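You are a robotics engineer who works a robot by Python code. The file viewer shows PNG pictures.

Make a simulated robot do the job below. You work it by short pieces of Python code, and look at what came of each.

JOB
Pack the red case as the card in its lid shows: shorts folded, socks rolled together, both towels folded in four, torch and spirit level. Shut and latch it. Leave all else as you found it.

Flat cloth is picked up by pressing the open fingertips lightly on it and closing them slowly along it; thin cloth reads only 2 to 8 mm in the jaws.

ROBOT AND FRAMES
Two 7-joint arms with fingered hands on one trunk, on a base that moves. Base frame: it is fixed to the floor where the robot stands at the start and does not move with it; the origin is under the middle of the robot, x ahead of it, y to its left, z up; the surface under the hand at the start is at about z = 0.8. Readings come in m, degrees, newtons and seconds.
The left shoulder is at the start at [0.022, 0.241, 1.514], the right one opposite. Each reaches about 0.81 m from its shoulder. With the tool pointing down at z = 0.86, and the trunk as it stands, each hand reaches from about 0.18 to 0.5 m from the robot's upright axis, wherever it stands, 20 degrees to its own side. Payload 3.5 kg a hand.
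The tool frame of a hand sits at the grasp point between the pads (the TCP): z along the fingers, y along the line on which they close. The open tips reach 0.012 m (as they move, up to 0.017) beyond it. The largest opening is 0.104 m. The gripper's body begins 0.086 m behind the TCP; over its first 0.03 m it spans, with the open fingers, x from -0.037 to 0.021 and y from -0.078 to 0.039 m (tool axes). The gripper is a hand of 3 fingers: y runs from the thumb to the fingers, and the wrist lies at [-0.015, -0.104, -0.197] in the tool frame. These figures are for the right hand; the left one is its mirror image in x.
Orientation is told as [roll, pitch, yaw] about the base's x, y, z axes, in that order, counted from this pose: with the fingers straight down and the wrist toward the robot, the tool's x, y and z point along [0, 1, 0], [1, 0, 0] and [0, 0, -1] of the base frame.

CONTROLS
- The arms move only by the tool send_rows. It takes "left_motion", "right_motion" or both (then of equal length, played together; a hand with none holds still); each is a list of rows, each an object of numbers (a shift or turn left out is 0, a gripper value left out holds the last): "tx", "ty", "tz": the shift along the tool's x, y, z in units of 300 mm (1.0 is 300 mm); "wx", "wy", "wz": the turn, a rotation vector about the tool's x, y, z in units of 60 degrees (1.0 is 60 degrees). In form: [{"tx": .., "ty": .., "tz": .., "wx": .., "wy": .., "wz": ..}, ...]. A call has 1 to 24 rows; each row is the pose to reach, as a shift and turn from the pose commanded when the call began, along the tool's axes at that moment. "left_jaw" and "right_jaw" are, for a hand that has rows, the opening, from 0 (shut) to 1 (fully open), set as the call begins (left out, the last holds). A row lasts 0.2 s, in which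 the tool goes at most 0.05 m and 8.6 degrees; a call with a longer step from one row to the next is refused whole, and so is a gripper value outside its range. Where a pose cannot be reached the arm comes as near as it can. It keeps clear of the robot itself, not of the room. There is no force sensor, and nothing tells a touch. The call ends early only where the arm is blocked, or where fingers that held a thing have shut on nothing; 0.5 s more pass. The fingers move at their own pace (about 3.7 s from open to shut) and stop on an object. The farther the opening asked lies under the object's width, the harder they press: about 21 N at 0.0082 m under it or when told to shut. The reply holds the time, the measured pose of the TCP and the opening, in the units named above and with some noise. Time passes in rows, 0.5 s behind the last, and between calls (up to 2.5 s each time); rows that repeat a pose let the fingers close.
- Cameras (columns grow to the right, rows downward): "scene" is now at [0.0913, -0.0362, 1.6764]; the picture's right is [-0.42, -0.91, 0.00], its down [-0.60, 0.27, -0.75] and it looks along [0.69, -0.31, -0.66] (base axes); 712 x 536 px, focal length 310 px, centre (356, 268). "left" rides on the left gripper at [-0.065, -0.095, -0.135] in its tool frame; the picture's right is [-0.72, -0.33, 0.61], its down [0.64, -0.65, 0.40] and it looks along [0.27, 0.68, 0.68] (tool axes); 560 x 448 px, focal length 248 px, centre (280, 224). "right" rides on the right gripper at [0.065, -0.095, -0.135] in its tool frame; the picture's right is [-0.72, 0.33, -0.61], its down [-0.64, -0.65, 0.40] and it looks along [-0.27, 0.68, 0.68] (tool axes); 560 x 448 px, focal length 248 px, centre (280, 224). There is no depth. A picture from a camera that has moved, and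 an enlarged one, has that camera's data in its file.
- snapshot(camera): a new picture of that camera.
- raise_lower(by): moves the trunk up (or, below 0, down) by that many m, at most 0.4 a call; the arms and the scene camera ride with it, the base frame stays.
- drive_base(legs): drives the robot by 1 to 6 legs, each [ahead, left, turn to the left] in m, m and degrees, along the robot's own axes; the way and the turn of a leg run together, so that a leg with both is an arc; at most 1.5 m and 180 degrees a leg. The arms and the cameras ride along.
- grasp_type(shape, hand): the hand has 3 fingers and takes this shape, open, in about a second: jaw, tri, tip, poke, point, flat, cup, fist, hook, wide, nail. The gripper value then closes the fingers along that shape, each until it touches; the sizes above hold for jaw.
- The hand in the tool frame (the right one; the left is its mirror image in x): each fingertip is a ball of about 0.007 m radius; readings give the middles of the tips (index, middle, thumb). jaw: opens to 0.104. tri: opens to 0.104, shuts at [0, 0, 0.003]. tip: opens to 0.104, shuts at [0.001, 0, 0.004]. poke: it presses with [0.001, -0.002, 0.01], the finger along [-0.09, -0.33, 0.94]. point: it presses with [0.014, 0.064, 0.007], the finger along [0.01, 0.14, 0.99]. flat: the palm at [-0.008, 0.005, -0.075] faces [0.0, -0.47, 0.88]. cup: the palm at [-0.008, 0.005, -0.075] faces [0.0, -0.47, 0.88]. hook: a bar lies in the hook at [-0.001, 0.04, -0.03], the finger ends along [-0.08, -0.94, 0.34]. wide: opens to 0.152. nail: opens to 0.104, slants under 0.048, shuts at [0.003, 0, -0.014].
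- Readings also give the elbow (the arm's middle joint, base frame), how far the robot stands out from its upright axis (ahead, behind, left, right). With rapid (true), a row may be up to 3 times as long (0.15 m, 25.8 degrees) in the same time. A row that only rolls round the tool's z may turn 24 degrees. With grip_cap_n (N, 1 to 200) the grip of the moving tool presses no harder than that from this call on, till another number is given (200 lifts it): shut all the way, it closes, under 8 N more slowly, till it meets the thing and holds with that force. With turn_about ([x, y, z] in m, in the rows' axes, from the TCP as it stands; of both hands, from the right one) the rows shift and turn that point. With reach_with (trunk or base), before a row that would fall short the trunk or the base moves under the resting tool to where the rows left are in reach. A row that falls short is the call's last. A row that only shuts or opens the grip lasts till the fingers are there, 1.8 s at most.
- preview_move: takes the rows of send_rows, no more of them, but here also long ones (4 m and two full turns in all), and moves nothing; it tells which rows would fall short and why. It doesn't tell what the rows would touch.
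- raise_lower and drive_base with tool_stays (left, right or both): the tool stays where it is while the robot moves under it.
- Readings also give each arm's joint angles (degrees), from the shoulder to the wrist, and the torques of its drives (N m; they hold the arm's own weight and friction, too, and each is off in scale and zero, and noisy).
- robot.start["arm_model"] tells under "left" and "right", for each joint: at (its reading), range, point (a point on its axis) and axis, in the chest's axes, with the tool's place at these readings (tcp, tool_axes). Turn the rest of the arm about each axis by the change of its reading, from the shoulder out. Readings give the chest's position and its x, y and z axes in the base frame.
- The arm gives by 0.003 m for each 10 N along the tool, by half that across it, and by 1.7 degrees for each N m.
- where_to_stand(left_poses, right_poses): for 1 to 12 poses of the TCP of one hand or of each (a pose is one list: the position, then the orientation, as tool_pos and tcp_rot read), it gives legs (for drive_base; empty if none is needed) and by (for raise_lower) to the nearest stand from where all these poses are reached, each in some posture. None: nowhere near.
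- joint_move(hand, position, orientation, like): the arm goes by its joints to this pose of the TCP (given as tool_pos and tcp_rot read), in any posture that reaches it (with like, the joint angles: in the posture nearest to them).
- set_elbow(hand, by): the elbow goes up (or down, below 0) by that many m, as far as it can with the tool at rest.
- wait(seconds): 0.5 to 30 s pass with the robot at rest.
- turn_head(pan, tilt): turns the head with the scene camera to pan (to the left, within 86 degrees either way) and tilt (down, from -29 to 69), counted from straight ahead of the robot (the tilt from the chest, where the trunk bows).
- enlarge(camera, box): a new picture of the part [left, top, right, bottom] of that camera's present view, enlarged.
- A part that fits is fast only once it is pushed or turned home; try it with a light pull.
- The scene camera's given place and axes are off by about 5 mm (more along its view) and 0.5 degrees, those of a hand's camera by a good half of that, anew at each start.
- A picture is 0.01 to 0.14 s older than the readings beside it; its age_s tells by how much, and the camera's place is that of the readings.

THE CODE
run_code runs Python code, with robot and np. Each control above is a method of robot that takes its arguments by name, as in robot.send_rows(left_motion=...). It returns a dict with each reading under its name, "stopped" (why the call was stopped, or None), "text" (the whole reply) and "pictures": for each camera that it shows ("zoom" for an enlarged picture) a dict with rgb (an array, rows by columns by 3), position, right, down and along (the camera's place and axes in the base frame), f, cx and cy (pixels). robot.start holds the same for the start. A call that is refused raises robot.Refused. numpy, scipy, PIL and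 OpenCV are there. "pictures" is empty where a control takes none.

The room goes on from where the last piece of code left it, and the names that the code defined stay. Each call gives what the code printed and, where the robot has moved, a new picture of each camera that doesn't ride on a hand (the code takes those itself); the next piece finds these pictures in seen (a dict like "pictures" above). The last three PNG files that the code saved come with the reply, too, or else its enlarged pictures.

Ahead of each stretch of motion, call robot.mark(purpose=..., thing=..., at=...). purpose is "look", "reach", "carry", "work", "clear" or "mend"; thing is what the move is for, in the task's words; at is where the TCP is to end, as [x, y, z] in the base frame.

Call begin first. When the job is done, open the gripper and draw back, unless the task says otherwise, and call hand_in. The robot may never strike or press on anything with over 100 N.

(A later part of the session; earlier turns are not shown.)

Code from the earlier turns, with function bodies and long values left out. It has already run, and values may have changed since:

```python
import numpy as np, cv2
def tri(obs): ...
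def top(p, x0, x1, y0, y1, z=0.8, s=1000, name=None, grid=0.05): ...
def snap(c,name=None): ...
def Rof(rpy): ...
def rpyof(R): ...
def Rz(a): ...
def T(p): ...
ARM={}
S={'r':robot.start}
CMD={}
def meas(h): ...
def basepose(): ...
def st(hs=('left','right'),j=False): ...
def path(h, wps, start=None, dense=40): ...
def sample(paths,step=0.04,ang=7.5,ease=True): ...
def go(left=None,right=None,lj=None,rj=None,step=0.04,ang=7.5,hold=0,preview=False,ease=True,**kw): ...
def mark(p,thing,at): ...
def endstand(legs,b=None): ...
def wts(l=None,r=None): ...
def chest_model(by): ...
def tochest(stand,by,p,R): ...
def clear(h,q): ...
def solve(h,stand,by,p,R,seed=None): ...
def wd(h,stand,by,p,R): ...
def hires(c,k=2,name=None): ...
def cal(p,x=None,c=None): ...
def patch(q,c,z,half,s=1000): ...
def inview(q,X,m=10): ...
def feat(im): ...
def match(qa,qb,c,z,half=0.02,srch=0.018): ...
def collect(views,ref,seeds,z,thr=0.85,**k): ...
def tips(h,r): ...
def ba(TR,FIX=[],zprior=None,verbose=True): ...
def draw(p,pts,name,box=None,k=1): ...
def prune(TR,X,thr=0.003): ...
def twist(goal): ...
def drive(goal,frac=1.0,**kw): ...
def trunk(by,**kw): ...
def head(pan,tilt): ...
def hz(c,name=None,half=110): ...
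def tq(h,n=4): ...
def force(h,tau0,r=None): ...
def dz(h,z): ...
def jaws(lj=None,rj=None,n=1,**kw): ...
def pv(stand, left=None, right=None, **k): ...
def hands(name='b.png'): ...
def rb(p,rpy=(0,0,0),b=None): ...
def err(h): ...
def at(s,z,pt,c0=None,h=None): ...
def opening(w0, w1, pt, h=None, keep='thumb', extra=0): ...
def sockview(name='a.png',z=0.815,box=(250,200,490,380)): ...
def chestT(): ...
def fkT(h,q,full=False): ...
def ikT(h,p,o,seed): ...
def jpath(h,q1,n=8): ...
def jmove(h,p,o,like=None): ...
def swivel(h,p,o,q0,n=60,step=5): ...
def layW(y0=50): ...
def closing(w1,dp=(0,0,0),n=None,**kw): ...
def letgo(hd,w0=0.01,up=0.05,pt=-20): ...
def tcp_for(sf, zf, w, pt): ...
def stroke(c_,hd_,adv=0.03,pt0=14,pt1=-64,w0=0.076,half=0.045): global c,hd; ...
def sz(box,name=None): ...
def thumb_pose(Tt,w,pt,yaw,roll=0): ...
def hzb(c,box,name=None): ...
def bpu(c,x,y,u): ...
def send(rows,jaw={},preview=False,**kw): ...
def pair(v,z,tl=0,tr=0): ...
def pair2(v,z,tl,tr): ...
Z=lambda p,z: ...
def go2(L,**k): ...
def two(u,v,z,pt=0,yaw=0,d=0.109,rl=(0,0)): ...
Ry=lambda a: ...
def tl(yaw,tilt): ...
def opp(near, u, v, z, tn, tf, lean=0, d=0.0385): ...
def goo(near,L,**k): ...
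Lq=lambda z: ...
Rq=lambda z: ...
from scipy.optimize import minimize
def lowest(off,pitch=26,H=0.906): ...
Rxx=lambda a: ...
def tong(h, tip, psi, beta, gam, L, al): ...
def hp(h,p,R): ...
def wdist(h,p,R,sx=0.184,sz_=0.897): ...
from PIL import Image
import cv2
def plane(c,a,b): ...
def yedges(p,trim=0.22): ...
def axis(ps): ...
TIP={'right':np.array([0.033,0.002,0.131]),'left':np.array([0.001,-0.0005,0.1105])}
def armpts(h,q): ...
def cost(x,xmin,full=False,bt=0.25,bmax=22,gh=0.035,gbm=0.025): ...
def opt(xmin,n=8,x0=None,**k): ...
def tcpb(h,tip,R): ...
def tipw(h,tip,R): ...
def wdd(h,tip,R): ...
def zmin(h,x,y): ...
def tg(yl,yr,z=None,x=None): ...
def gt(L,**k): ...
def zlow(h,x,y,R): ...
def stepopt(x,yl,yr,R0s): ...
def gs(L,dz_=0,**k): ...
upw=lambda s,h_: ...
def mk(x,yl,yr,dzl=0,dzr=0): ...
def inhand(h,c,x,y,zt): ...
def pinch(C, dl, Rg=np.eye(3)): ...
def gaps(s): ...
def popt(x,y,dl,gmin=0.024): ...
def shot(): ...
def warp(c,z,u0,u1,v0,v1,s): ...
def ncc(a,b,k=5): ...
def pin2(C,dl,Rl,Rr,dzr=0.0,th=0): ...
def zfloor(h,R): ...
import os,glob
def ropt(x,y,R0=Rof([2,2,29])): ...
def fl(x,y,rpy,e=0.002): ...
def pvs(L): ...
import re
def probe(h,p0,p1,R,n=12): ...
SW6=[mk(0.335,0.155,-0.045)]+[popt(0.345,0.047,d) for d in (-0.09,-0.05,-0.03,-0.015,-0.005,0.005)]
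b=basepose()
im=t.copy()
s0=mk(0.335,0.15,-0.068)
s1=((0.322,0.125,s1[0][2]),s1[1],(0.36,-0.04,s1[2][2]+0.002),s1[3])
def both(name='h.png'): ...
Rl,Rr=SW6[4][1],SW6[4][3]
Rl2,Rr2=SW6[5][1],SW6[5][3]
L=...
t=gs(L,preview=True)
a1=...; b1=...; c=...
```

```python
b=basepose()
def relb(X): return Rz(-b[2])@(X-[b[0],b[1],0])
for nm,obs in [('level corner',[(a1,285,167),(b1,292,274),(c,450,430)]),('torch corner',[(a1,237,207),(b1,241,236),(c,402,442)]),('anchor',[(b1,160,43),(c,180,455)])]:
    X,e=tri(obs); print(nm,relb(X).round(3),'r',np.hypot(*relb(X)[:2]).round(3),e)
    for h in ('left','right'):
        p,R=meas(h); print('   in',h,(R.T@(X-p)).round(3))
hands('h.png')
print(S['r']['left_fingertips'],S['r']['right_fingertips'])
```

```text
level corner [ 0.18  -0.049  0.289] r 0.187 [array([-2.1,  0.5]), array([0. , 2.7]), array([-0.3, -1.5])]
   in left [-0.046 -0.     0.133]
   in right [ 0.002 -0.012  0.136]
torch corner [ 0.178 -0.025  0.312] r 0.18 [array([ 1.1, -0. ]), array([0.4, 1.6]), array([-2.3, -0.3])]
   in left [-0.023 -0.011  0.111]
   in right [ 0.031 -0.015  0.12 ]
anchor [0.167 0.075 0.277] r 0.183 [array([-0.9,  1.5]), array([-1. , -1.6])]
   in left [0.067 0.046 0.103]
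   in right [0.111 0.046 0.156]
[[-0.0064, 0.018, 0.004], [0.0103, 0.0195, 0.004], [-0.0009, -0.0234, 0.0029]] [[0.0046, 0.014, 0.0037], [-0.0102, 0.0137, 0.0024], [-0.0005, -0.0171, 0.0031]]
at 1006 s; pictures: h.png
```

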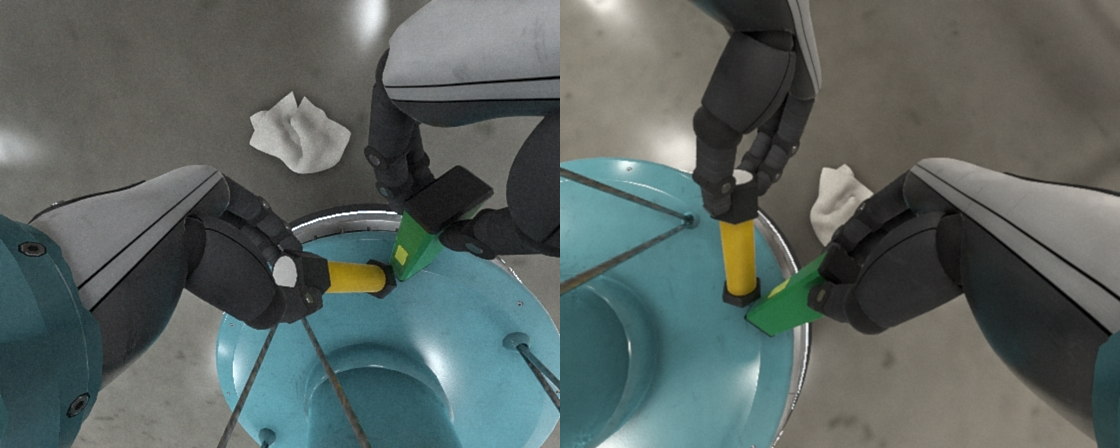

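```python
import time
G=dict(globals())
pics=[(k,v.get('cam'),v['rgb'].shape,(v.get('r') or {}).get('t')) for k,v in G.items() if isinstance(v,dict) and 'rgb' in v]
print(sorted(pics,key=lambda a:a[3] or 0))
for k,v in G.items():
    if re.match(r'SW\d*$|PIN|UP|LIFT',k):
        try:
            print(k)
            for s in v: print('  ',np.round(s[0],3),np.round(rpyof(s[1])),np.round(s[2],3),np.round(rpyof(s[3])))
        except Exception as e: print('  ?',type(v))
print({h:ARM[h]['rng'].round().tolist() for h in ARM})
print([(f,round(os.path.getmtime(f)-time.time())) for f in sorted(glob.glob('*.png'),key=os.path.getmtime)[-14:]])
```

```text
[('L0', 'left', (448, 560, 3), None), ('z3', 'scene', (536, 712, 3), None), ('c', 'scene', (536, 712, 3), None), ('zc', None, (448, 560, 3), None), ('zd', 'right', (448, 560, 3), None), ('q3', 'scene', (536, 712, 3), None), ('zr_', 'right', (448, 560, 3), None), ('c1', 'scene', (536, 712, 3), None), ('c2', 'scene', (536, 712, 3), None), ('ca', 'scene', (536, 712, 3), None), ('cb', 'scene', (536, 712, 3), None), ('cz', 'scene', (536, 712, 3), None), ('c3', 'scene', (536, 712, 3), None), ('z4', 'scene', (536, 712, 3), None), ('c0', 'scene', (536, 712, 3), None), ('p1', 'scene', (536, 712, 3), None), ('ps', None, (536, 712, 3), None), ('pa', 'scene', (536, 712, 3), None), ('pb', 'scene', (536, 712, 3), None), ('cc', 'scene', (536, 712, 3), None), ('L1', 'left', (896, 1120, 3), 7.5), ('q2', 'scene', (1072, 1424, 3), 7.5), ('ql', 'left', (896, 1120, 3), 7.5), ('qr', 'right', (896, 1120, 3), 7.5), ('P3', 'scene', (1072, 1424, 3), 13.7), ('P4', 'scene', (1072, 1424, 3), 24.4), ('P5', 'scene', (1072, 1424, 3), 56.3), ('P6', 'scene', (1072, 1424, 3), 63.2), ('P7', 'scene', (1072, 1424, 3), 78.2), ('La', 'left', (448, 560, 3), 106.6), ('Ra_',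 'right', (448, 560, 3), 106.6), ('P8', 'scene', (1072, 1424, 3), 106.6), ('P9', 'scene', (1072, 1424, 3), 123.4), ('Lh', 'left', (896, 1120, 3), 183.1), ('a2', 'left', (448, 560, 3), 332.9), ('b2', 'right', (448, 560, 3), 332.9), ('za', 'left', (448, 560, 3), 601.7), ('zb', 'right', (448, 560, 3), 601.7), ('p3', 'left', (448, 560, 3), 703.6), ('p2', 'left', (448, 560, 3), 733.5), ('cr2', 'right', (448, 560, 3), 818.3), ('pl0', 'left', (448, 560, 3), 850.4), ('pr0', 'right', (448, 560, 3), 850.4), ('pl1', 'left', (448, 560, 3), 854.8), ('pr1', 'right', (448, 560, 3), 854.8), ('pr2', 'right', (448, 560, 3), 859.8), ('pl2', 'left', (448, 560, 3), 859.8), ('pr3', 'right', (448, 560, 3), 867.8), ('pl3', 'left', (448, 560, 3), 867.8), ('pl_a', 'left', (448, 560, 3), 906.9), ('pr_a', 'right', (448, 560, 3), 906.9), ('pl_b', 'left', (448, 560, 3), 909.0), ('pr_b', 'right', (448, 560, 3), 909.0), ('pl_c', 'left', (448, 560, 3), 912.0), ('pr_c', 'right', (448, 560, 3), 912.0), ('pr', 'right', (448, 560, 3), 965.7), ('pl', 'left', (448, 560, 3), 965.7), ('cl', 'left', (448, 560, 3), 992.7), ('cr', 'right', (448, 560, 3), 992.7), ('b0', 'right', (448, 560, 3), 997.1), ('a0', 'left', (448, 560, 3), 997.1), ('a1', 'left', (448, 560, 3), 1005.7), ('b1', 'right', (448, 560, 3), 1005.7)]
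SW
   [0.365 0.165 0.013] [-7. 11. 22.] [ 0.365 -0.065  0.008] [-4.  5. 33.]
   [0.363 0.135 0.016] [-9. 12. 22.] [ 0.363 -0.035  0.01 ] [-1.  3. 29.]
   [0.358 0.11  0.018] [-10.  12.  21.] [ 0.358 -0.01   0.015] [ 1.  3. 29.]
   [0.352 0.09  0.02 ] [-11.  13.  21.] [0.352 0.01  0.019] [ 2.  3. 29.]
   [0.345 0.079 0.021] [-12.  14.  20.] [0.345 0.02  0.021] [ 2.  3. 29.]
   [0.34  0.07  0.022] [-13.  15.  21.] [0.34  0.029 0.023] [ 4.  3. 30.]
SW2
   [0.363 0.095 0.021] [-11.  12.  21.] [0.363 0.005 0.02 ] [ 0.  2. 31.]
   [0.365 0.08  0.024] [-12.  13.  20.] [0.365 0.02  0.024] [ 0.  0. 32.]
   [0.365 0.072 0.026] [-14.  13.  20.] [0.365 0.028 0.027] [ 2. -0. 31.]
SW3
   [0.368 0.118 0.027] [-10.  12.  21.] [ 0.368 -0.02   0.034] [-1.  2. 30.]
   [0.39  0.122 0.031] [-10.  10.  22.] [ 0.39  -0.045  0.025] [-4.  1. 31.]
   [0.39  0.122 0.023] [-10.  10.  21.] [ 0.39  -0.04   0.014] [-3.  1. 31.]
   [0.39  0.1   0.026] [-12.  11.  21.] [0.39  0.    0.024] [-1. -0. 31.]
   [0.39  0.081 0.03 ] [-13.  11.  21.] [0.39  0.021 0.03 ] [-0. -1. 32.]
   [0.39  0.069 0.032] [-15.  12.  21.] [0.39  0.033 0.034] [ 2. -2. 30.]
SW4
   [0.335 0.175 0.007] [-7. 12. 23.] [ 0.335 -0.05   0.009] [-1.  9. 34.]
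   [0.338 0.14  0.011] [-9. 13. 21.] [ 0.338 -0.025  0.01 ] [-0.  8. 33.]
   [0.321 0.096 0.014] [-11.  13.  21.] [ 0.369 -0.002  0.019] [-1.  2. 29.]
   [0.328 0.082 0.017] [-10.  15.  21.] [0.362 0.012 0.021] [ 0.  2. 29.]
   [0.333 0.071 0.02 ] [-11.  16.  21.] [0.357 0.023 0.023] [ 1.  1. 29.]
   [0.336 0.064 0.022] [-12.  15.  21.] [0.354 0.03  0.025] [ 3.  1. 29.]
   [0.339 0.058 0.024] [-14.  15.  21.] [0.351 0.036 0.026] [ 4.  1. 29.]
   [0.341 0.052 0.026] [-16.  15.  21.] [0.349 0.042 0.028] [ 5.  0. 29.]
SW5
   [0.335 0.155 0.011] [-9. 13. 21.] [ 0.335 -0.045  0.008] [-1. 10. 32.]
   [0.318 0.103 0.014] [-11.  14.  21.] [ 0.372 -0.009  0.019] [-1.  1. 29.]
   [0.327 0.085 0.019] [-11.  15.  21.] [0.364 0.009 0.022] [ 1.  1. 29.]
   [0.333 0.071 0.022] [-13.  15.  21.] [0.357 0.023 0.025] [ 2.  0. 29.]
   [0.336 0.064 0.024] [-15.  15.  21.] [0.354 0.03  0.027] [ 4. -0. 29.]
   [0.339 0.057 0.027] [-17.  15.  21.] [0.351 0.037 0.028] [ 5. -1. 29.]
   [0.341 0.052 0.028] [-18.  16.  21.] [0.349 0.042 0.03 ] [ 6. -1. 29.]
UP
   [0.416 0.039 0.34 ] [-22.  14.  21.] [0.423 0.03  0.342] [11.  0. 29.]
   [0.603 0.033 0.54 ] [-35. -19.  22.] [0.607 0.026 0.545] [ -8. -30.  34.]
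   [0.729 0.032 0.844] [-54. -50.  33.] [0.728 0.027 0.85 ] [-42. -55.  58.]
   [0.749 0.031 1.074] [-54. -50.  33.] [0.748 0.028 1.079] [-42. -55.  58.]
   [0.909 0.031 1.055] [-54. -50.  33.] [0.908 0.029 1.059] [-42. -55.  58.]
   [0.907 0.031 0.873] [-44. -38.  26.] [0.908 0.029 0.877] [-25. -46.  45.]
SW6
   [0.335 0.155 0.011] [-9. 13. 21.] [ 0.335 -0.045  0.009] [ 3.  7. 28.]
   [0.318 0.102 0.017] [-16.  12.  21.] [ 0.372 -0.009  0.023] [-1.  0. 28.]
   [0.327 0.084 0.02 ] [-17.  13.  21.] [0.364 0.009 0.026] [ 0.  0. 29.]
   [0.331 0.075 0.022] [-17.  13.  21.] [0.359 0.018 0.028] [ 1.  0. 29.]
   [0.334 0.068 0.024] [-17.  15.  21.] [0.356 0.025 0.029] [ 1. -0. 29.]
   [0.336 0.063 0.025] [-17.  15.  21.] [0.354 0.03  0.03 ] [ 2. -0. 29.]
   [0.338 0.059 0.026] [-18.  15.  21.] [0.352 0.035 0.031] [ 3. -1. 29.]
{'left': [[-66.0, 170.0], [-23.0, 147.0], [-147.0, 147.0], [2.0, 144.0], [-164.0, 164.0], [-115.0, 115.0], [-172.0, 172.0]], 'right': [[-66.0, 170.0], [-23.0, 147.0], [-147.0, 147.0], [2.0, 144.0], [-164.0, 164.0], [-115.0, 115.0], [-172.0, 172.0]]}
[('za.png', -12286), ('zb.png', -12189), ('z1.png', -11915), ('z2.png', -11545), ('s.png', -825), ('log.png', -760), ('old.png', -749), ('c.png', -690), ('s2.png', -604), ('b.png', -263), ('t.png', -223), ('h0.png', -204), ('a.png', -148), ('h.png', -118)]
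at 1006 s; pictures: none, as the robot has not moved
```

```python
Image.fromarray(np.vstack([np.hstack([globals()['pl%d'%i]['rgb'] for i in (1,2,3)]),np.hstack([globals()['pr%d'%i]['rgb'] for i in (1,2,3)])])).save('o1.png')
Image.fromarray(np.vstack([np.hstack([globals()['pl_'+i]['rgb'] for i in 'abc']),np.hstack([globals()['pr_'+i]['rgb'] for i in 'abc'])])).save('o2.png')
for k in ['pl1','pl2','pl3','pl_a','pl_b','pl_c']:
    r=globals()[k]['r']; print(k,r['t'],r['left_tool_pos'],r['right_tool_pos'],r['chest position'])
```

```text
pl1 854.8 [0.4445, -0.095, 0.9405] [0.4628, -0.312, 0.9699] [-0.0969, -0.2061, 1.2131]
pl2 859.8 [0.4446, -0.0949, 0.9405] [0.4629, -0.3121, 0.9704] [-0.0969, -0.2061, 1.2131]
pl3 867.8 [0.4446, -0.0949, 0.9405] [0.4629, -0.3121, 0.9704] [-0.0969, -0.2061, 1.2131]
pl_a 906.9 [0.3351, -0.218, 0.1296] [0.3605, -0.2993, 0.1564] [0.1724, -0.3404, 0.9063]
pl_b 909.0 [0.3431, -0.2185, 0.2132] [0.373, -0.3003, 0.2382] [0.1724, -0.3404, 0.9062]
pl_c 912.0 [0.3899, -0.2211, 0.4432] [0.4177, -0.3001, 0.4688] [0.1728, -0.3403, 0.9055]
at 1006 s; pictures: o1.png, o2.png
```

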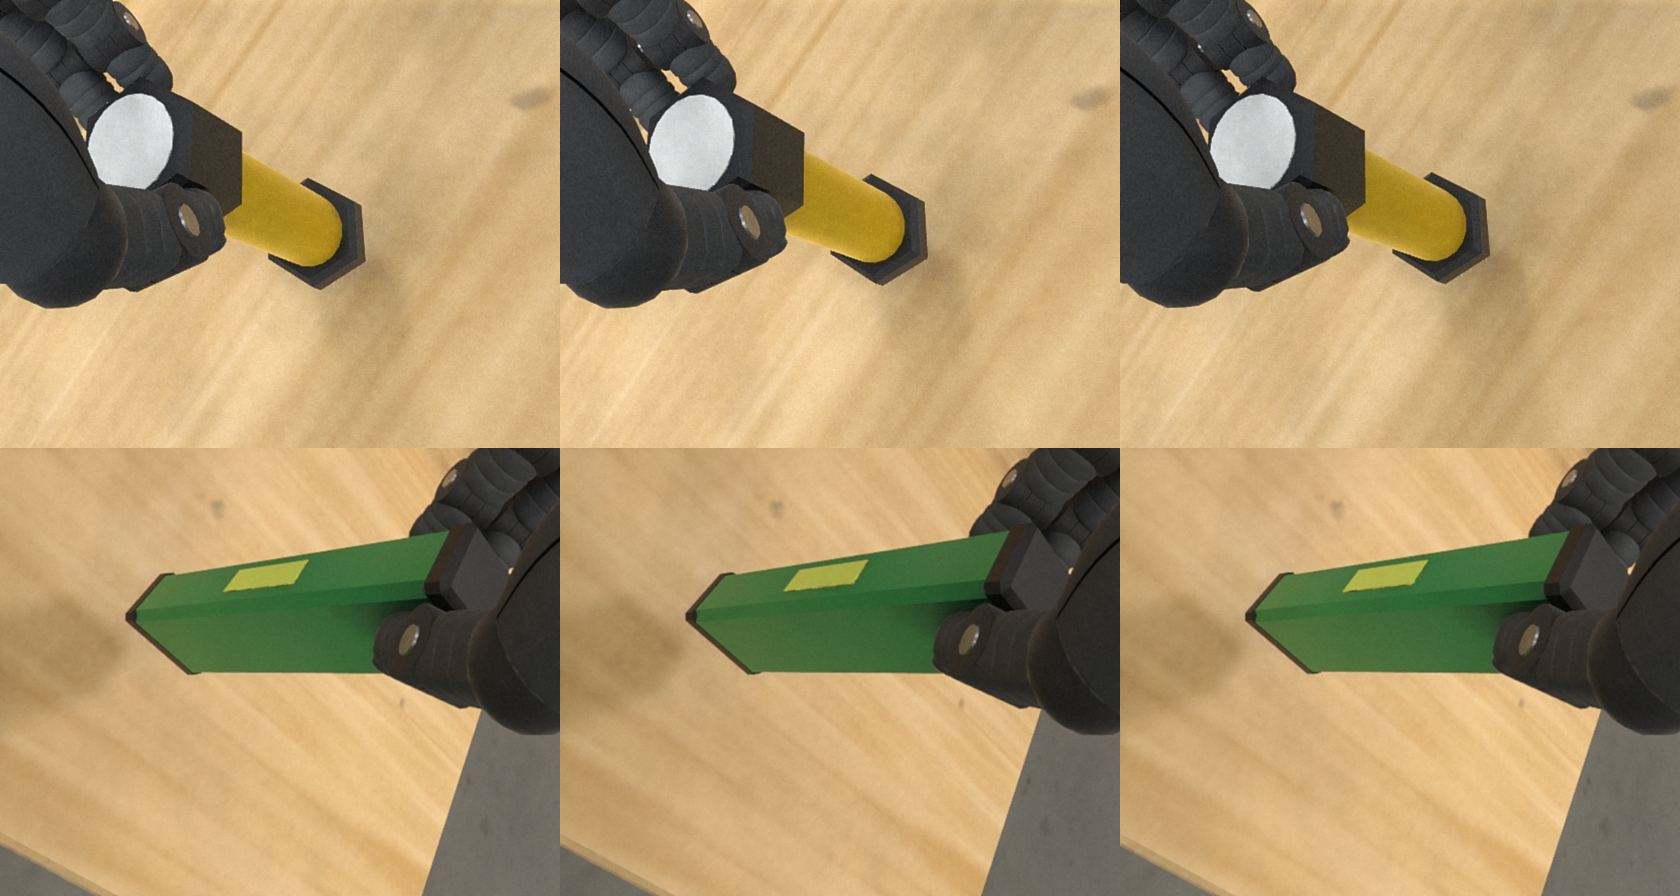

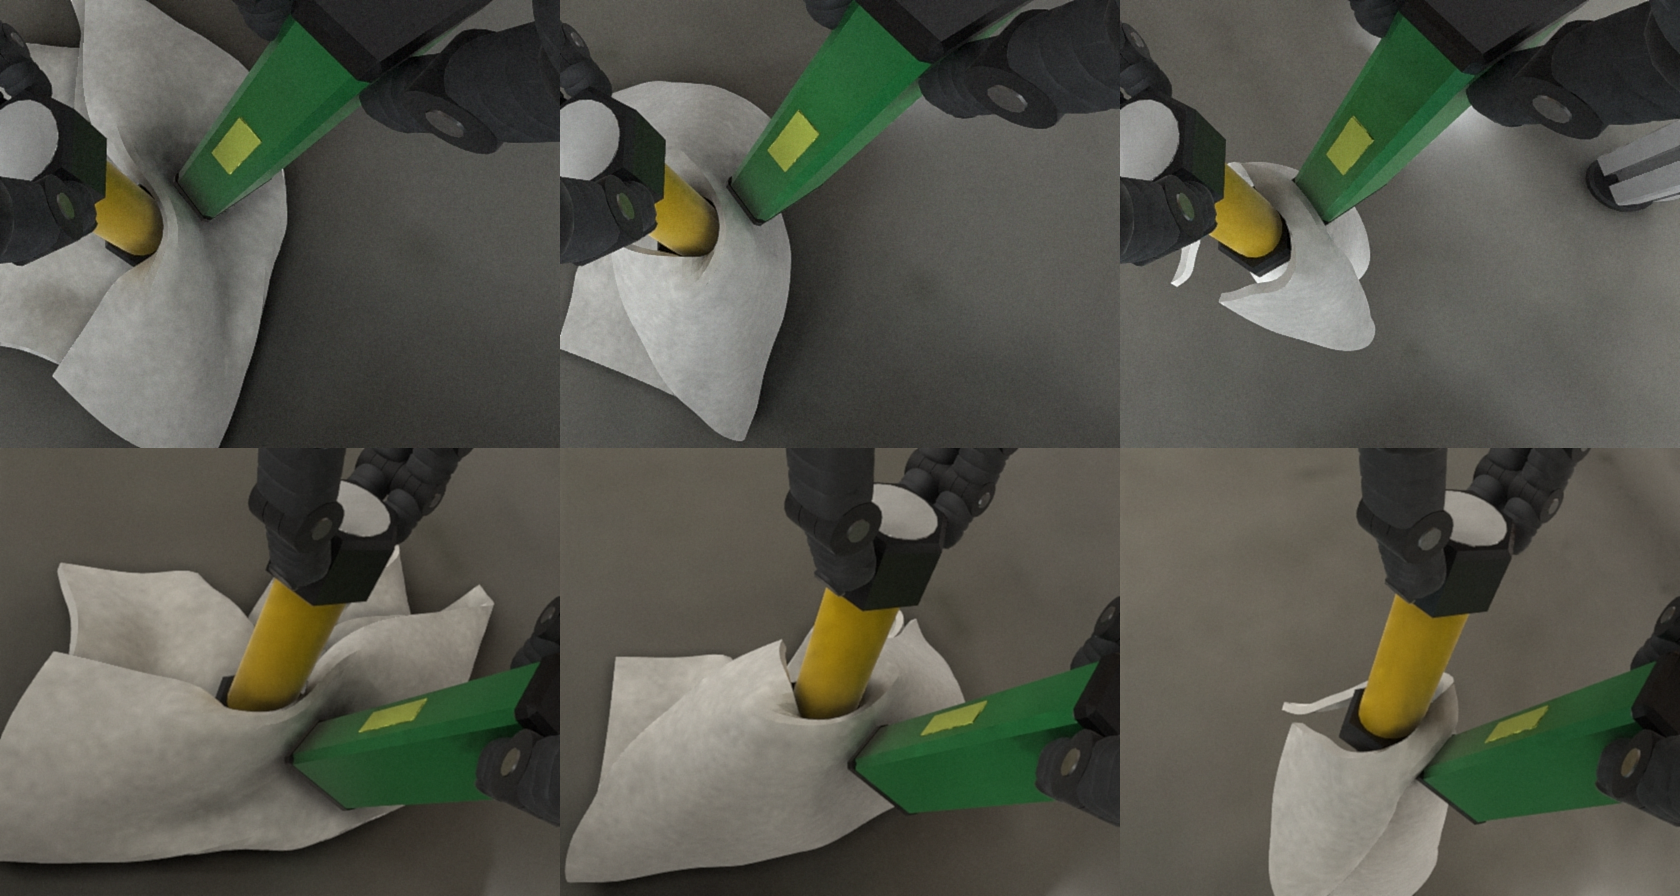

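```python
pl_,Rl_=CMD['left']; pr_,Rr_=CMD['right']
TIP['right']=np.array([-0.012,-0.002,0.131]); TIP['left']=np.array([-0.027,0.002,0.108])
RLh=Rof([-3,13,21]); RRh=Rof([12,2,29])
Wl=[(pl_+[0.045,0.012,0.01],Rl_),tipw('left',(0.34,0.17,0.16),RLh)]
Wr=[(pr_+[0.045,-0.012,0.01],Rr_),tipw('right',(0.36,-0.08,0.16),RRh)]
print(go(Wl,Wr,preview=True))
mark('mend','white towel',Wr[-1][0])
go(Wl,Wr,step=0.035); st(('left','right'),j=True)
a1,b1=both()
c=cal(sz([295,320,395,395],'a.png'))
```

```text
every row is in reach
left T [ 0.1315 -0.2005  0.2629] rpy [-3.  13.  20.9] err mm [-0.5  0.5 -1.3] w 0.0246
   q [15.3, 34.4, -52.5, 95.4, -17.3, -54.7, 91.5] tq [0.9, 2.81, 1.19, 4.53, -0.31, 0.06, 0.02] elbow [-0.0695 -0.0152  0.64  ]
right T [ 0.1567 -0.4994  0.2903] rpy [12.   1.8 29. ] err mm [ 0.3  0.2 -0.2] w 0.0137
   q [23.6, 33.2, -59.2, 94.2, -2.6, -28.2, 45.0] tq [2.96, 1.74, 2.27, 5.97, -0.05, 0.58, 0.07] elbow [-0.0344 -0.7925  0.632 ]
t 1008.1 base [-0.2169 -0.4093  0.    ] chest z 0.908
at 1008 s; pictures: scene, h.png, a.png
```

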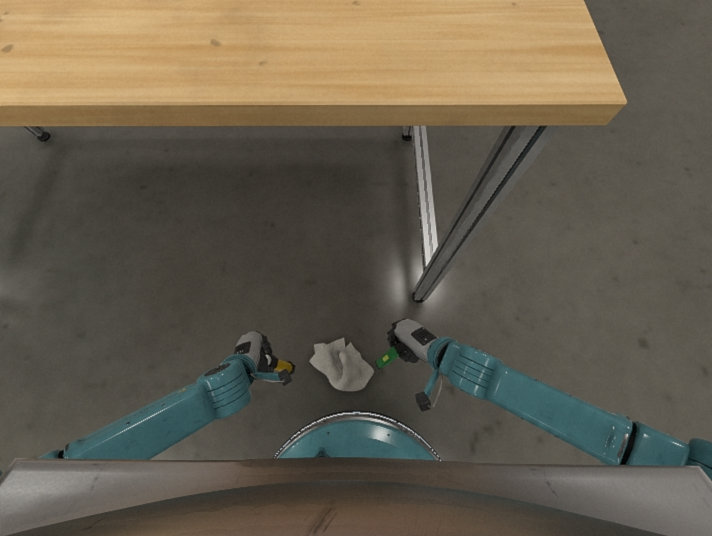

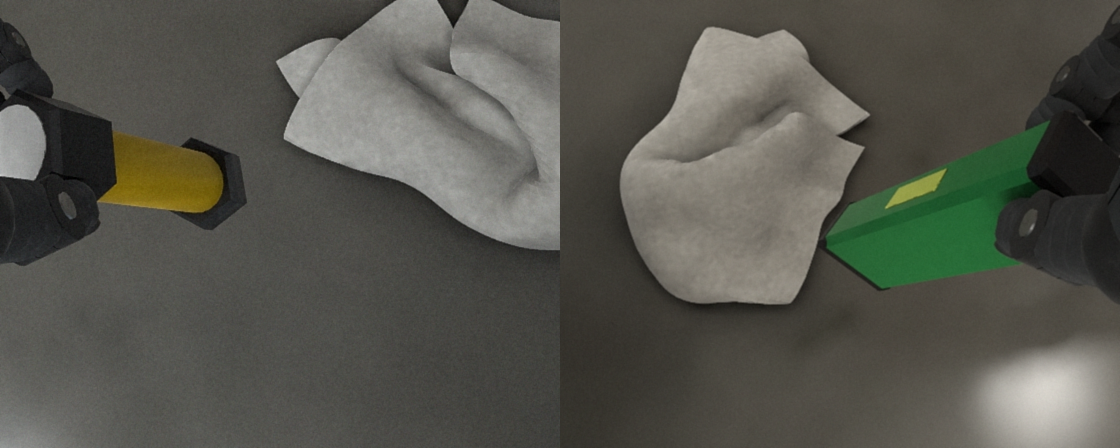

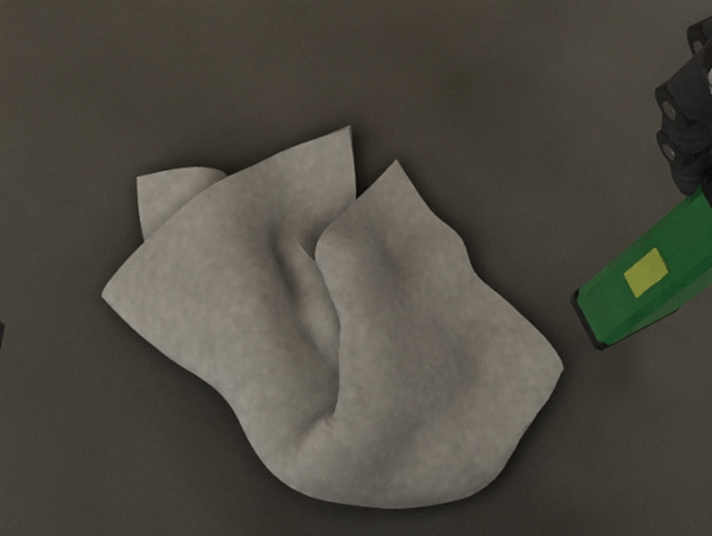

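```python
print('level',inhand('right',b1,305,248.5,0.131).round(4),' torch',inhand('left',a1,205,184,0.105).round(4))
from scipy import ndimage as ndi
def hmap(cams,u0,u1,v0,v1,zs=np.arange(0,0.1,0.002),s=1500,win=13,name='t.png'):
    def hp_(im):
        g=im.astype(np.float32).mean(2); h=ndi.gaussian_filter(g,0.9)-ndi.gaussian_filter(g,5); return h,g
    sc=[]
    for z in zs:
        F=[hp_(top(k,u0,u1,v0,v1,z=z,s=s,grid=0)) for k in cams]; tot=0;n=0
        for i in range(len(F)):
            for j in range(i):
                a,b=F[i][0],F[j][0]; G_=lambda x:ndi.gaussian_filter(x,win/2)
                w=((F[i][1]>5)&(F[j][1]>5)).astype(float)
                tot=tot+w*G_(a*b)/np.sqrt(G_(a*a)*G_(b*b)+0.3); n=n+w
        sc.append(tot/np.maximum(n,1))
    sc=np.array(sc); H=zs[sc.argmax(0)]; Q=sc.max(0)
    im=top(cams[0],u0,u1,v0,v1,z=0.035,s=s); col=cv2.applyColorMap((np.clip(H/0.08,0,1)*255).astype(np.uint8),cv2.COLORMAP_JET)[...,::-1].copy(); col[Q<0.35]=0
    for r in range(15,H.shape[0],30):
        for c_ in range(15,H.shape[1],30):
            if Q[r,c_]>0.35 and im[r,c_].mean()>75: cv2.putText(col,'%d'%round(H[r,c_]*1000),(c_-8,r+4),0,0.36,(255,255,255) if H[r,c_]<0.025 or H[r,c_]>0.065 else (0,0,0),1)
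    Image.fromarray(np.hstack([im,col])).resize((int(im.shape[1]*2*1.5),int(im.shape[0]*1.5))).save(name); return H,Q
A=cal(hzb('left',[385,180,560,320])); Bq=cal(hzb('right',[70,200,245,340]))
H,Q=hmap([c,A,Bq],0.03,0.25,-0.48,-0.23)
```

```text
level [ 0.0052 -0.0007  0.131 ]  torch [-0.0183  0.0016  0.105 ]
at 1008 s; pictures: t.png
```

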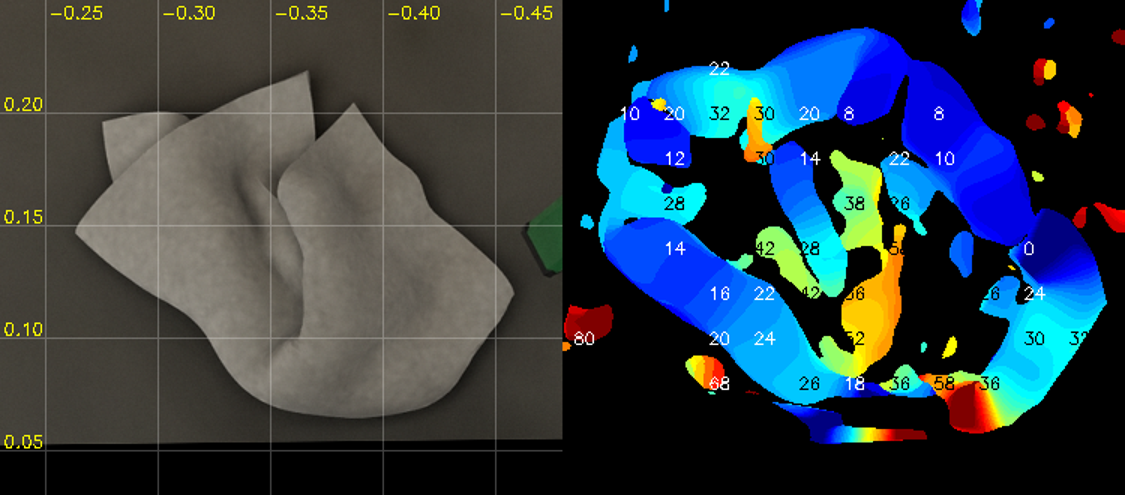

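```python
TIP['right']=np.array([0.005,-0.001,0.132]); TIP['left']=np.array([-0.019,0.002,0.110]); ER=np.array([0.996,0,-0.09]); AL=np.array([-0.17,0,0.985])
def zfloor(h,R):
    if h=='right': return 0.0178*abs((R@ER)[2])+0.0105*abs(R[2,1])+0.002
    return 0.018*np.sqrt(max(0,1-(R@AL)[2]**2))+0.002
for x,y in [(0.43,-0.2),(0.40,-0.2),(0.33,-0.2)]: ropt(x,y,Rof([-3,3,15]))
ST=[fl(0.43,-0.2,[-2,3,15],0.001),fl(0.40,-0.2,[-3,3,15],0.001),fl(0.33,-0.2,[-4,5,15],0.001)]
print([np.round(p,4) for p,R in ST])
W0=[tipw('right',(0.425,-0.2,0.09),ST[0][1])]
t=go(right=W0+[tipw('right',p,R) for p,R in ST],preview=True); print(t)
if t.startswith('every'):
    mark('mend','white towel',(0.235,-0.37,0.22))
    go(right=W0); drive((-0.195,-0.172,0.0))
    c=cal(sz([375,315,485,398],'a.png')); top(c,0.03,0.30,-0.49,-0.23,z=0.02,s=2000,name='t.png')
    print(tipw('right',ST[0][0],ST[0][1])[0]+tipw('right',ST[0][0],ST[0][1])[1]@TIP['right'])
```

```text
0.43 -0.2 0.0066 [-5.  2. 14.]
0.4 -0.2 0.002 [-5. -0. 15.]
0.33 -0.2 0.002 [-5. -0. 15.]
[array([ 0.43  , -0.2   ,  0.0084]), array([ 0.4   , -0.2   ,  0.0042]), array([ 0.33  , -0.2   ,  0.0043])]
every row is in reach
left T [0.1541 0.0301 0.2632] rpy [-3.  13.1 20.9] err mm [0. 0. 0.] w 0.0246
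right T [ 0.2384 -0.3762  0.2222] rpy [-2.1  2.9 15. ] err mm [0. 0. 0.] w 0.0134
t 1011.5 base [-0.1905 -0.1778  0.2   ] chest z 0.9092
[ 0.2402 -0.3763  0.0084]
at 1012 s; pictures: scene, a.png, t.png
```

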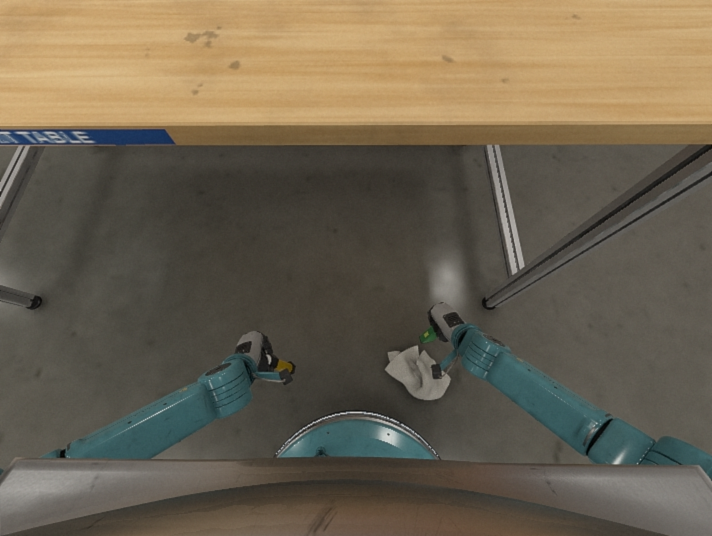

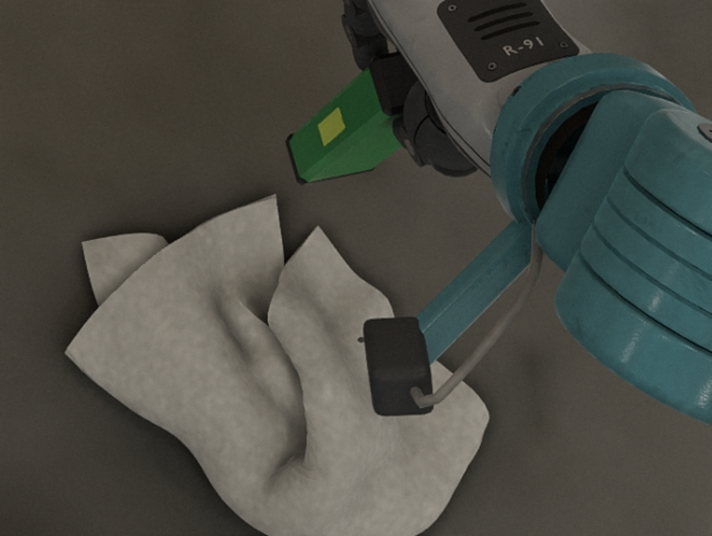

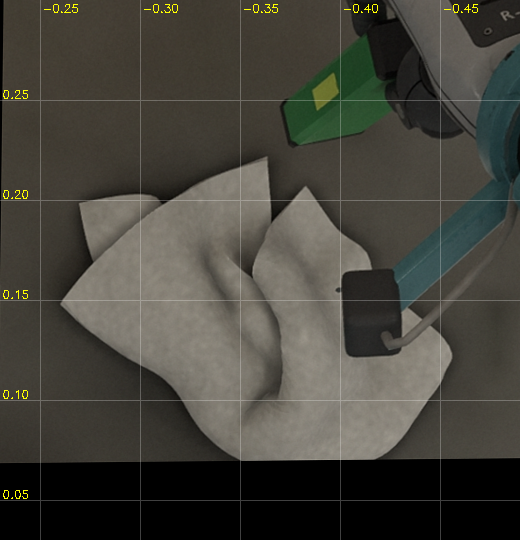

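```python
ST=[fl(0.43,-0.196,[-4,2,15],0.001),fl(0.405,-0.195,[-5,1,15],0.0015),fl(0.33,-0.19,[-5,3,15],0.001)]
W=[tipw('right',(0.43,-0.196,0.04),ST[0][1])]+[tipw('right',p,R) for p,R in ST]
mark('mend','white towel',W[-1][0])
go(right=W[:1],step=0.03) if False else None
go(right=W,step=0.016); st(('right',))
b=hzb('right',[40,160,320,384],'h.png'); c=cal(sz([365,330,475,413],'a.png'))
```

```text
right T [ 0.1457 -0.3576  0.1356] rpy [-4.9  2.9 15.4] err mm [-0.4  0.7  0.3] w 0.013
t 1014.7 base [-0.1922 -0.1759  0.    ] chest z 0.9092
at 1015 s; pictures: scene, h.png, a.png
```

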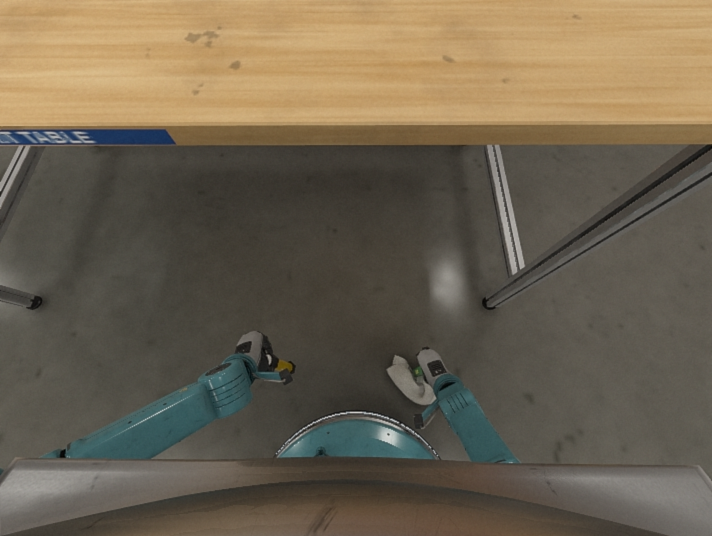

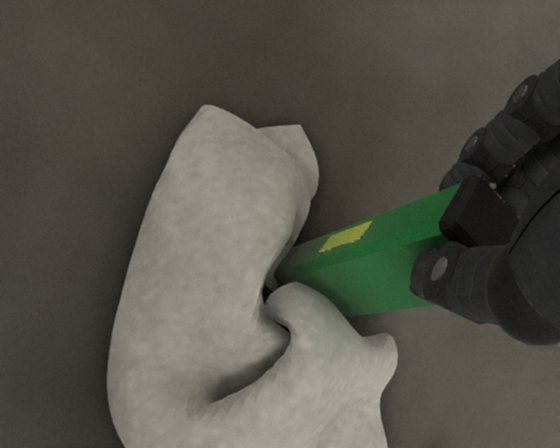

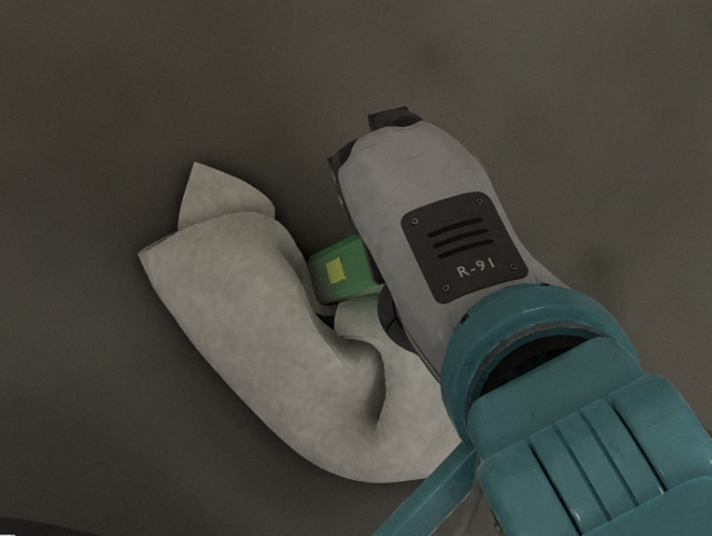

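```python
mark('mend','white towel',CMD['right'][0]+[-0.29,0,0])
drive((-0.482,-0.176,0.0))
b=hzb('right',[40,160,320,384],'h.png'); c=cal(sz([365,330,475,413],'a.png'))
```

```text
left T [-0.1358  0.0291  0.2633] rpy [-3.  13.1 20.6] err mm [0. 0. 0.] w 0.0248
right T [-0.1455 -0.3592  0.1358] rpy [-4.9  2.8 15. ] err mm [0. 0. 0.] w 0.0134
t 1034.3 base [-0.4891 -0.1776  0.1   ] chest z 0.9093
at 1034 s; pictures: scene, h.png, a.png
```

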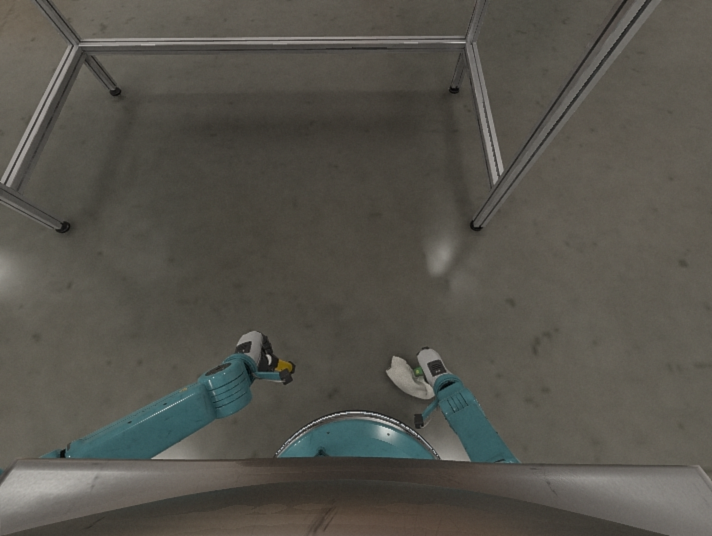

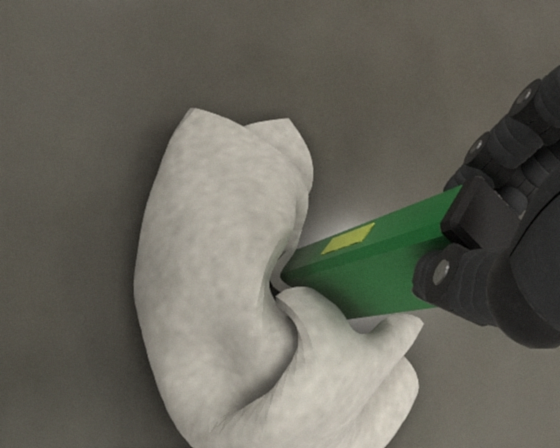

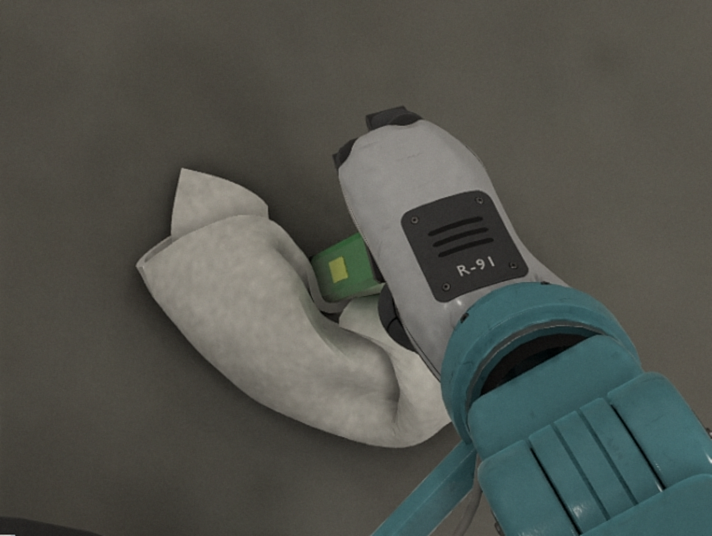

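```python
p,R=CMD['right']
mark('mend','white towel',p+[0.05,-0.03,0.11])
go(right=[(p+[0.02,-0.004,0.015],R),(p+[0.035,-0.01,0.07],R),(p+[0.05,-0.05,0.12],R)],step=0.025); st(('right',))
Bq=cal(hzb('right',[40,170,240,330],'h.png')); c=cal(sz([370,335,460,403],'a.png')); A=cal(snap('left')) if False else None
H,Q=hmap([c,Bq],-0.28,-0.08,-0.48,-0.23)
```

```text
right T [-0.0951 -0.4086  0.2554] rpy [-4.8  3.  15.1] err mm [ 0.3  0.6 -0.4] w 0.0132
t 1036.2 base [-0.489  -0.1775  0.1   ] chest z 0.9092
at 1036 s; pictures: scene, h.png, a.png, t.png
```

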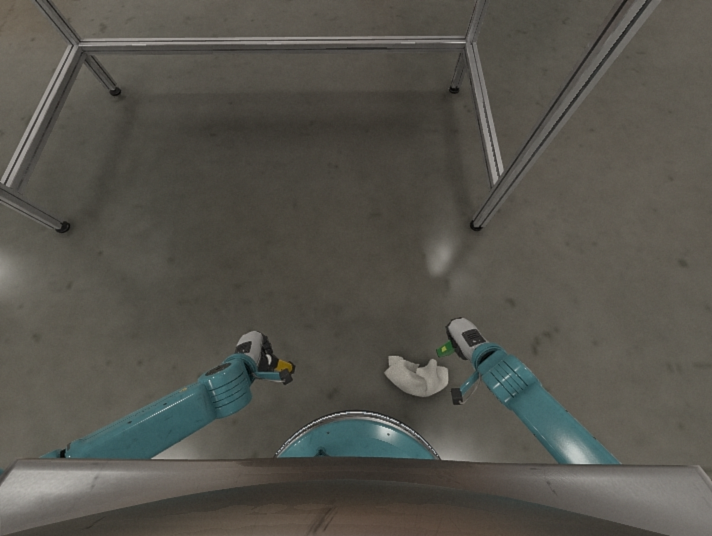

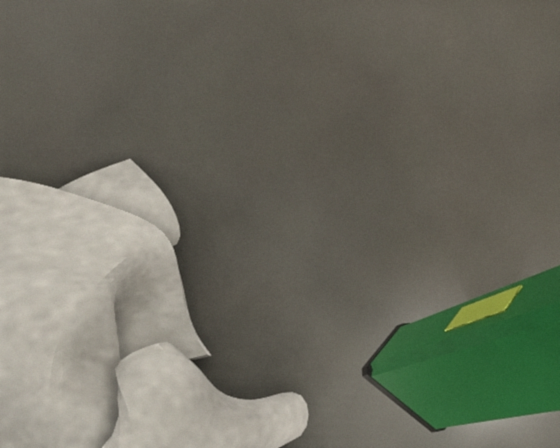

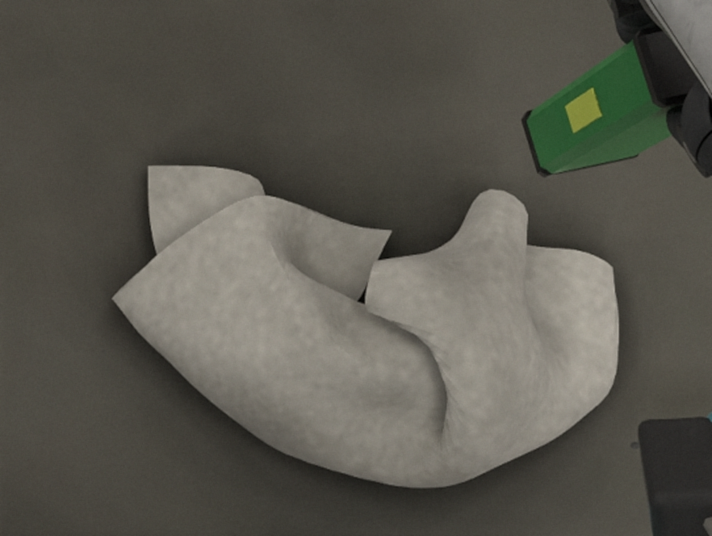

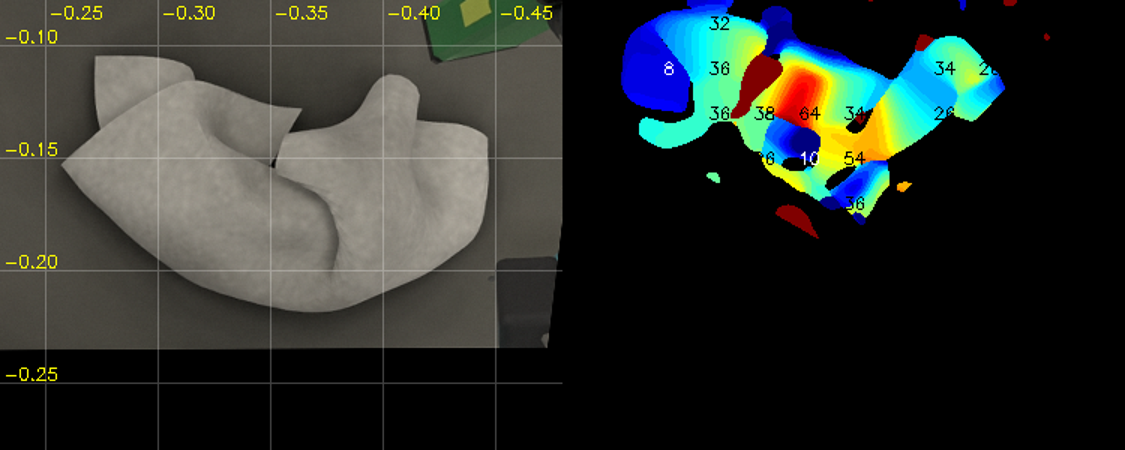

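```python
def popt(x,y,dl,gmin=0.024,show=True):
    def ev(w,full=False):
        Rl=Rof([-9+w[0],11+w[1],21+w[4]]); Rr=Rof([7+w[2],-2+w[3],29+w[5]])
        s=pin2((x,y,0),dl,Rl,Rr)
        zl=max(zlow('left',s[0][0],s[0][1],Rl),zfloor('left',Rl))-s[0][2]; zr=max(zlow('right',s[2][0],s[2][1],Rr),zfloor('right',Rr))-s[2][2]
        s=pin2((x,y,zl),dl,Rl,Rr,zr-zl); g,gb=gaps(s)
        if full: return s,zl,zr,g,gb
        return zl+zr+2*max(0,zr-zl-0.004)+300*max(0,gmin-g)**2+300*max(0,0.027-gb)**2+1e-5*w[:4]@w[:4]+1e-4*w[4:]@w[4:]
    r=minimize(ev,np.zeros(6),method='Nelder-Mead',options={'maxiter':1500,'xatol':0.05,'fatol':1e-5,'initial_simplex':np.vstack([np.zeros(6),4*np.eye(6)])})
    s,zl,zr,g,gb=ev(r.x,True)
    if show: print(dl,'z',round(zl,4),round(zr,4),s[0].round(3),s[2].round(3),np.round(rpyof(s[1])),np.round(rpyof(s[3])),round(g,3),round(gb,3))
    return s
SW7=[popt(0.345,0.047,d) for d in (-0.095,-0.07,-0.05,-0.03,-0.015,-0.005,0.005)]
Rl2,Rr2=SW7[-1][1],SW7[-1][3]
def Ypath(d0,d1,Rl=None,Rr=None,dz=0.004):
    Rl=Rl2 if Rl is None else Rl; Rr=Rr2 if Rr is None else Rr
    P=[((0.36,0.047,0.09),2),((0.53,0.035,0.335),35),((0.668,0.035,0.46),66),((0.718,0.035,0.70),68),((0.73,0.035,0.90),68),((0.78,0.033,0.985),68),((0.945,0.03,0.975),68),((0.95,0.03,0.90),66)]
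    return [pin2(C,d0+(d1-d0)*k/(len(P)-1),Rl,Rr,dz,th) for k,(C,th) in enumerate(P)]
Y=Ypath(0.005,0.012)
print([np.round(gaps(s)[0],3) for s in Y])
print(gs([upw(SW7[0],0.08)]+SW7,preview=True))
print(gs([upw(SW7[0],0.08),SW7[-1]]+Y,preview=True))
```

```text
-0.095 z 0.0202 0.0242 [0.317 0.105 0.013] [ 0.374 -0.012  0.022] [-10.  14.  21.] [ 2.  0. 29.] 0.062 0.027
-0.07 z 0.0224 0.0264 [0.323 0.094 0.016] [ 0.368 -0.     0.024] [-10.  13.  21.] [ 3. -0. 29.] 0.043 0.028
-0.05 z 0.0243 0.0283 [0.327 0.085 0.017] [0.364 0.009 0.026] [-10.  14.  21.] [ 4.  0. 29.] 0.035 0.028
-0.03 z 0.0263 0.0303 [0.331 0.076 0.019] [0.36  0.018 0.027] [-10.  15.  21.] [ 4. -0. 29.] 0.03 0.029
-0.015 z 0.0279 0.0319 [0.334 0.069 0.021] [0.357 0.025 0.029] [-10.  14.  21.] [ 5. -0. 29.] 0.024 0.03
-0.005 z 0.0291 0.0331 [0.336 0.065 0.022] [0.354 0.029 0.03 ] [-10.  15.  21.] [ 6. -0. 29.] 0.024 0.031
0.005 z 0.0306 0.0346 [0.338 0.06  0.024] [0.352 0.034 0.031] [-11.  15.  21.] [ 8. -1. 29.] 0.024 0.033
[np.float64(0.024), np.float64(0.023), np.float64(0.022), np.float64(0.021), np.float64(0.02), np.float64(0.019), np.float64(0.018), np.float64(0.017)]
every row is in reach
every row is in reach
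at 1036 s; pictures: scene
```

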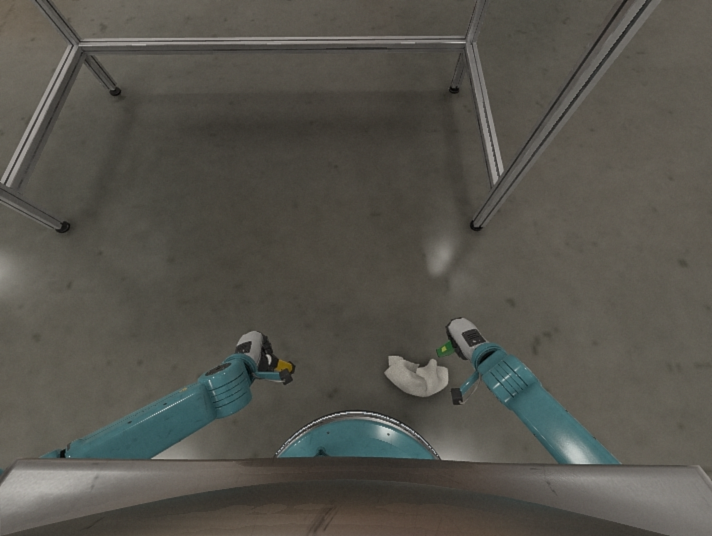

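```python
mark('mend','white towel',(-0.13,-0.38,0.22))
drive((-0.504,-0.434,10.0))
gs([upw(SW7[0],0.078)]); st(('left','right'))
A,Bq=both(); c=cal(sz([295,325,395,400],'a.png'))
A=cal(hzb('left',[300,180,540,372])); Bq=cal(hzb('right',[40,160,280,352]))
H,Q=hmap([c,A,Bq],-0.27,-0.07,-0.48,-0.23)
```

```text
left T [-0.1935 -0.1779  0.2632] rpy [-3.  13.1 30.4] err mm [0. 0. 0.] w 0.0248
right T [-0.0791 -0.6027  0.2557] rpy [-4.9  2.9 24.9] err mm [0. 0. 0.] w 0.013
t 1038.2 base [-0.502  -0.4386  9.5   ] chest z 0.9092
left T [-0.2048 -0.2385  0.1936] rpy [-10.   14.3  30.6] err mm [ 0.  -0.9 -0. ] w 0.0248
right T [-0.1251 -0.3951  0.2321] rpy [ 1.9  0.  38.3] err mm [-0.2 -0.   0.3] w 0.0134
t 1040.1 base [-0.502  -0.4391  9.5   ] chest z 0.9092
at 1040 s; pictures: scene, h.png, a.png, t.png
```

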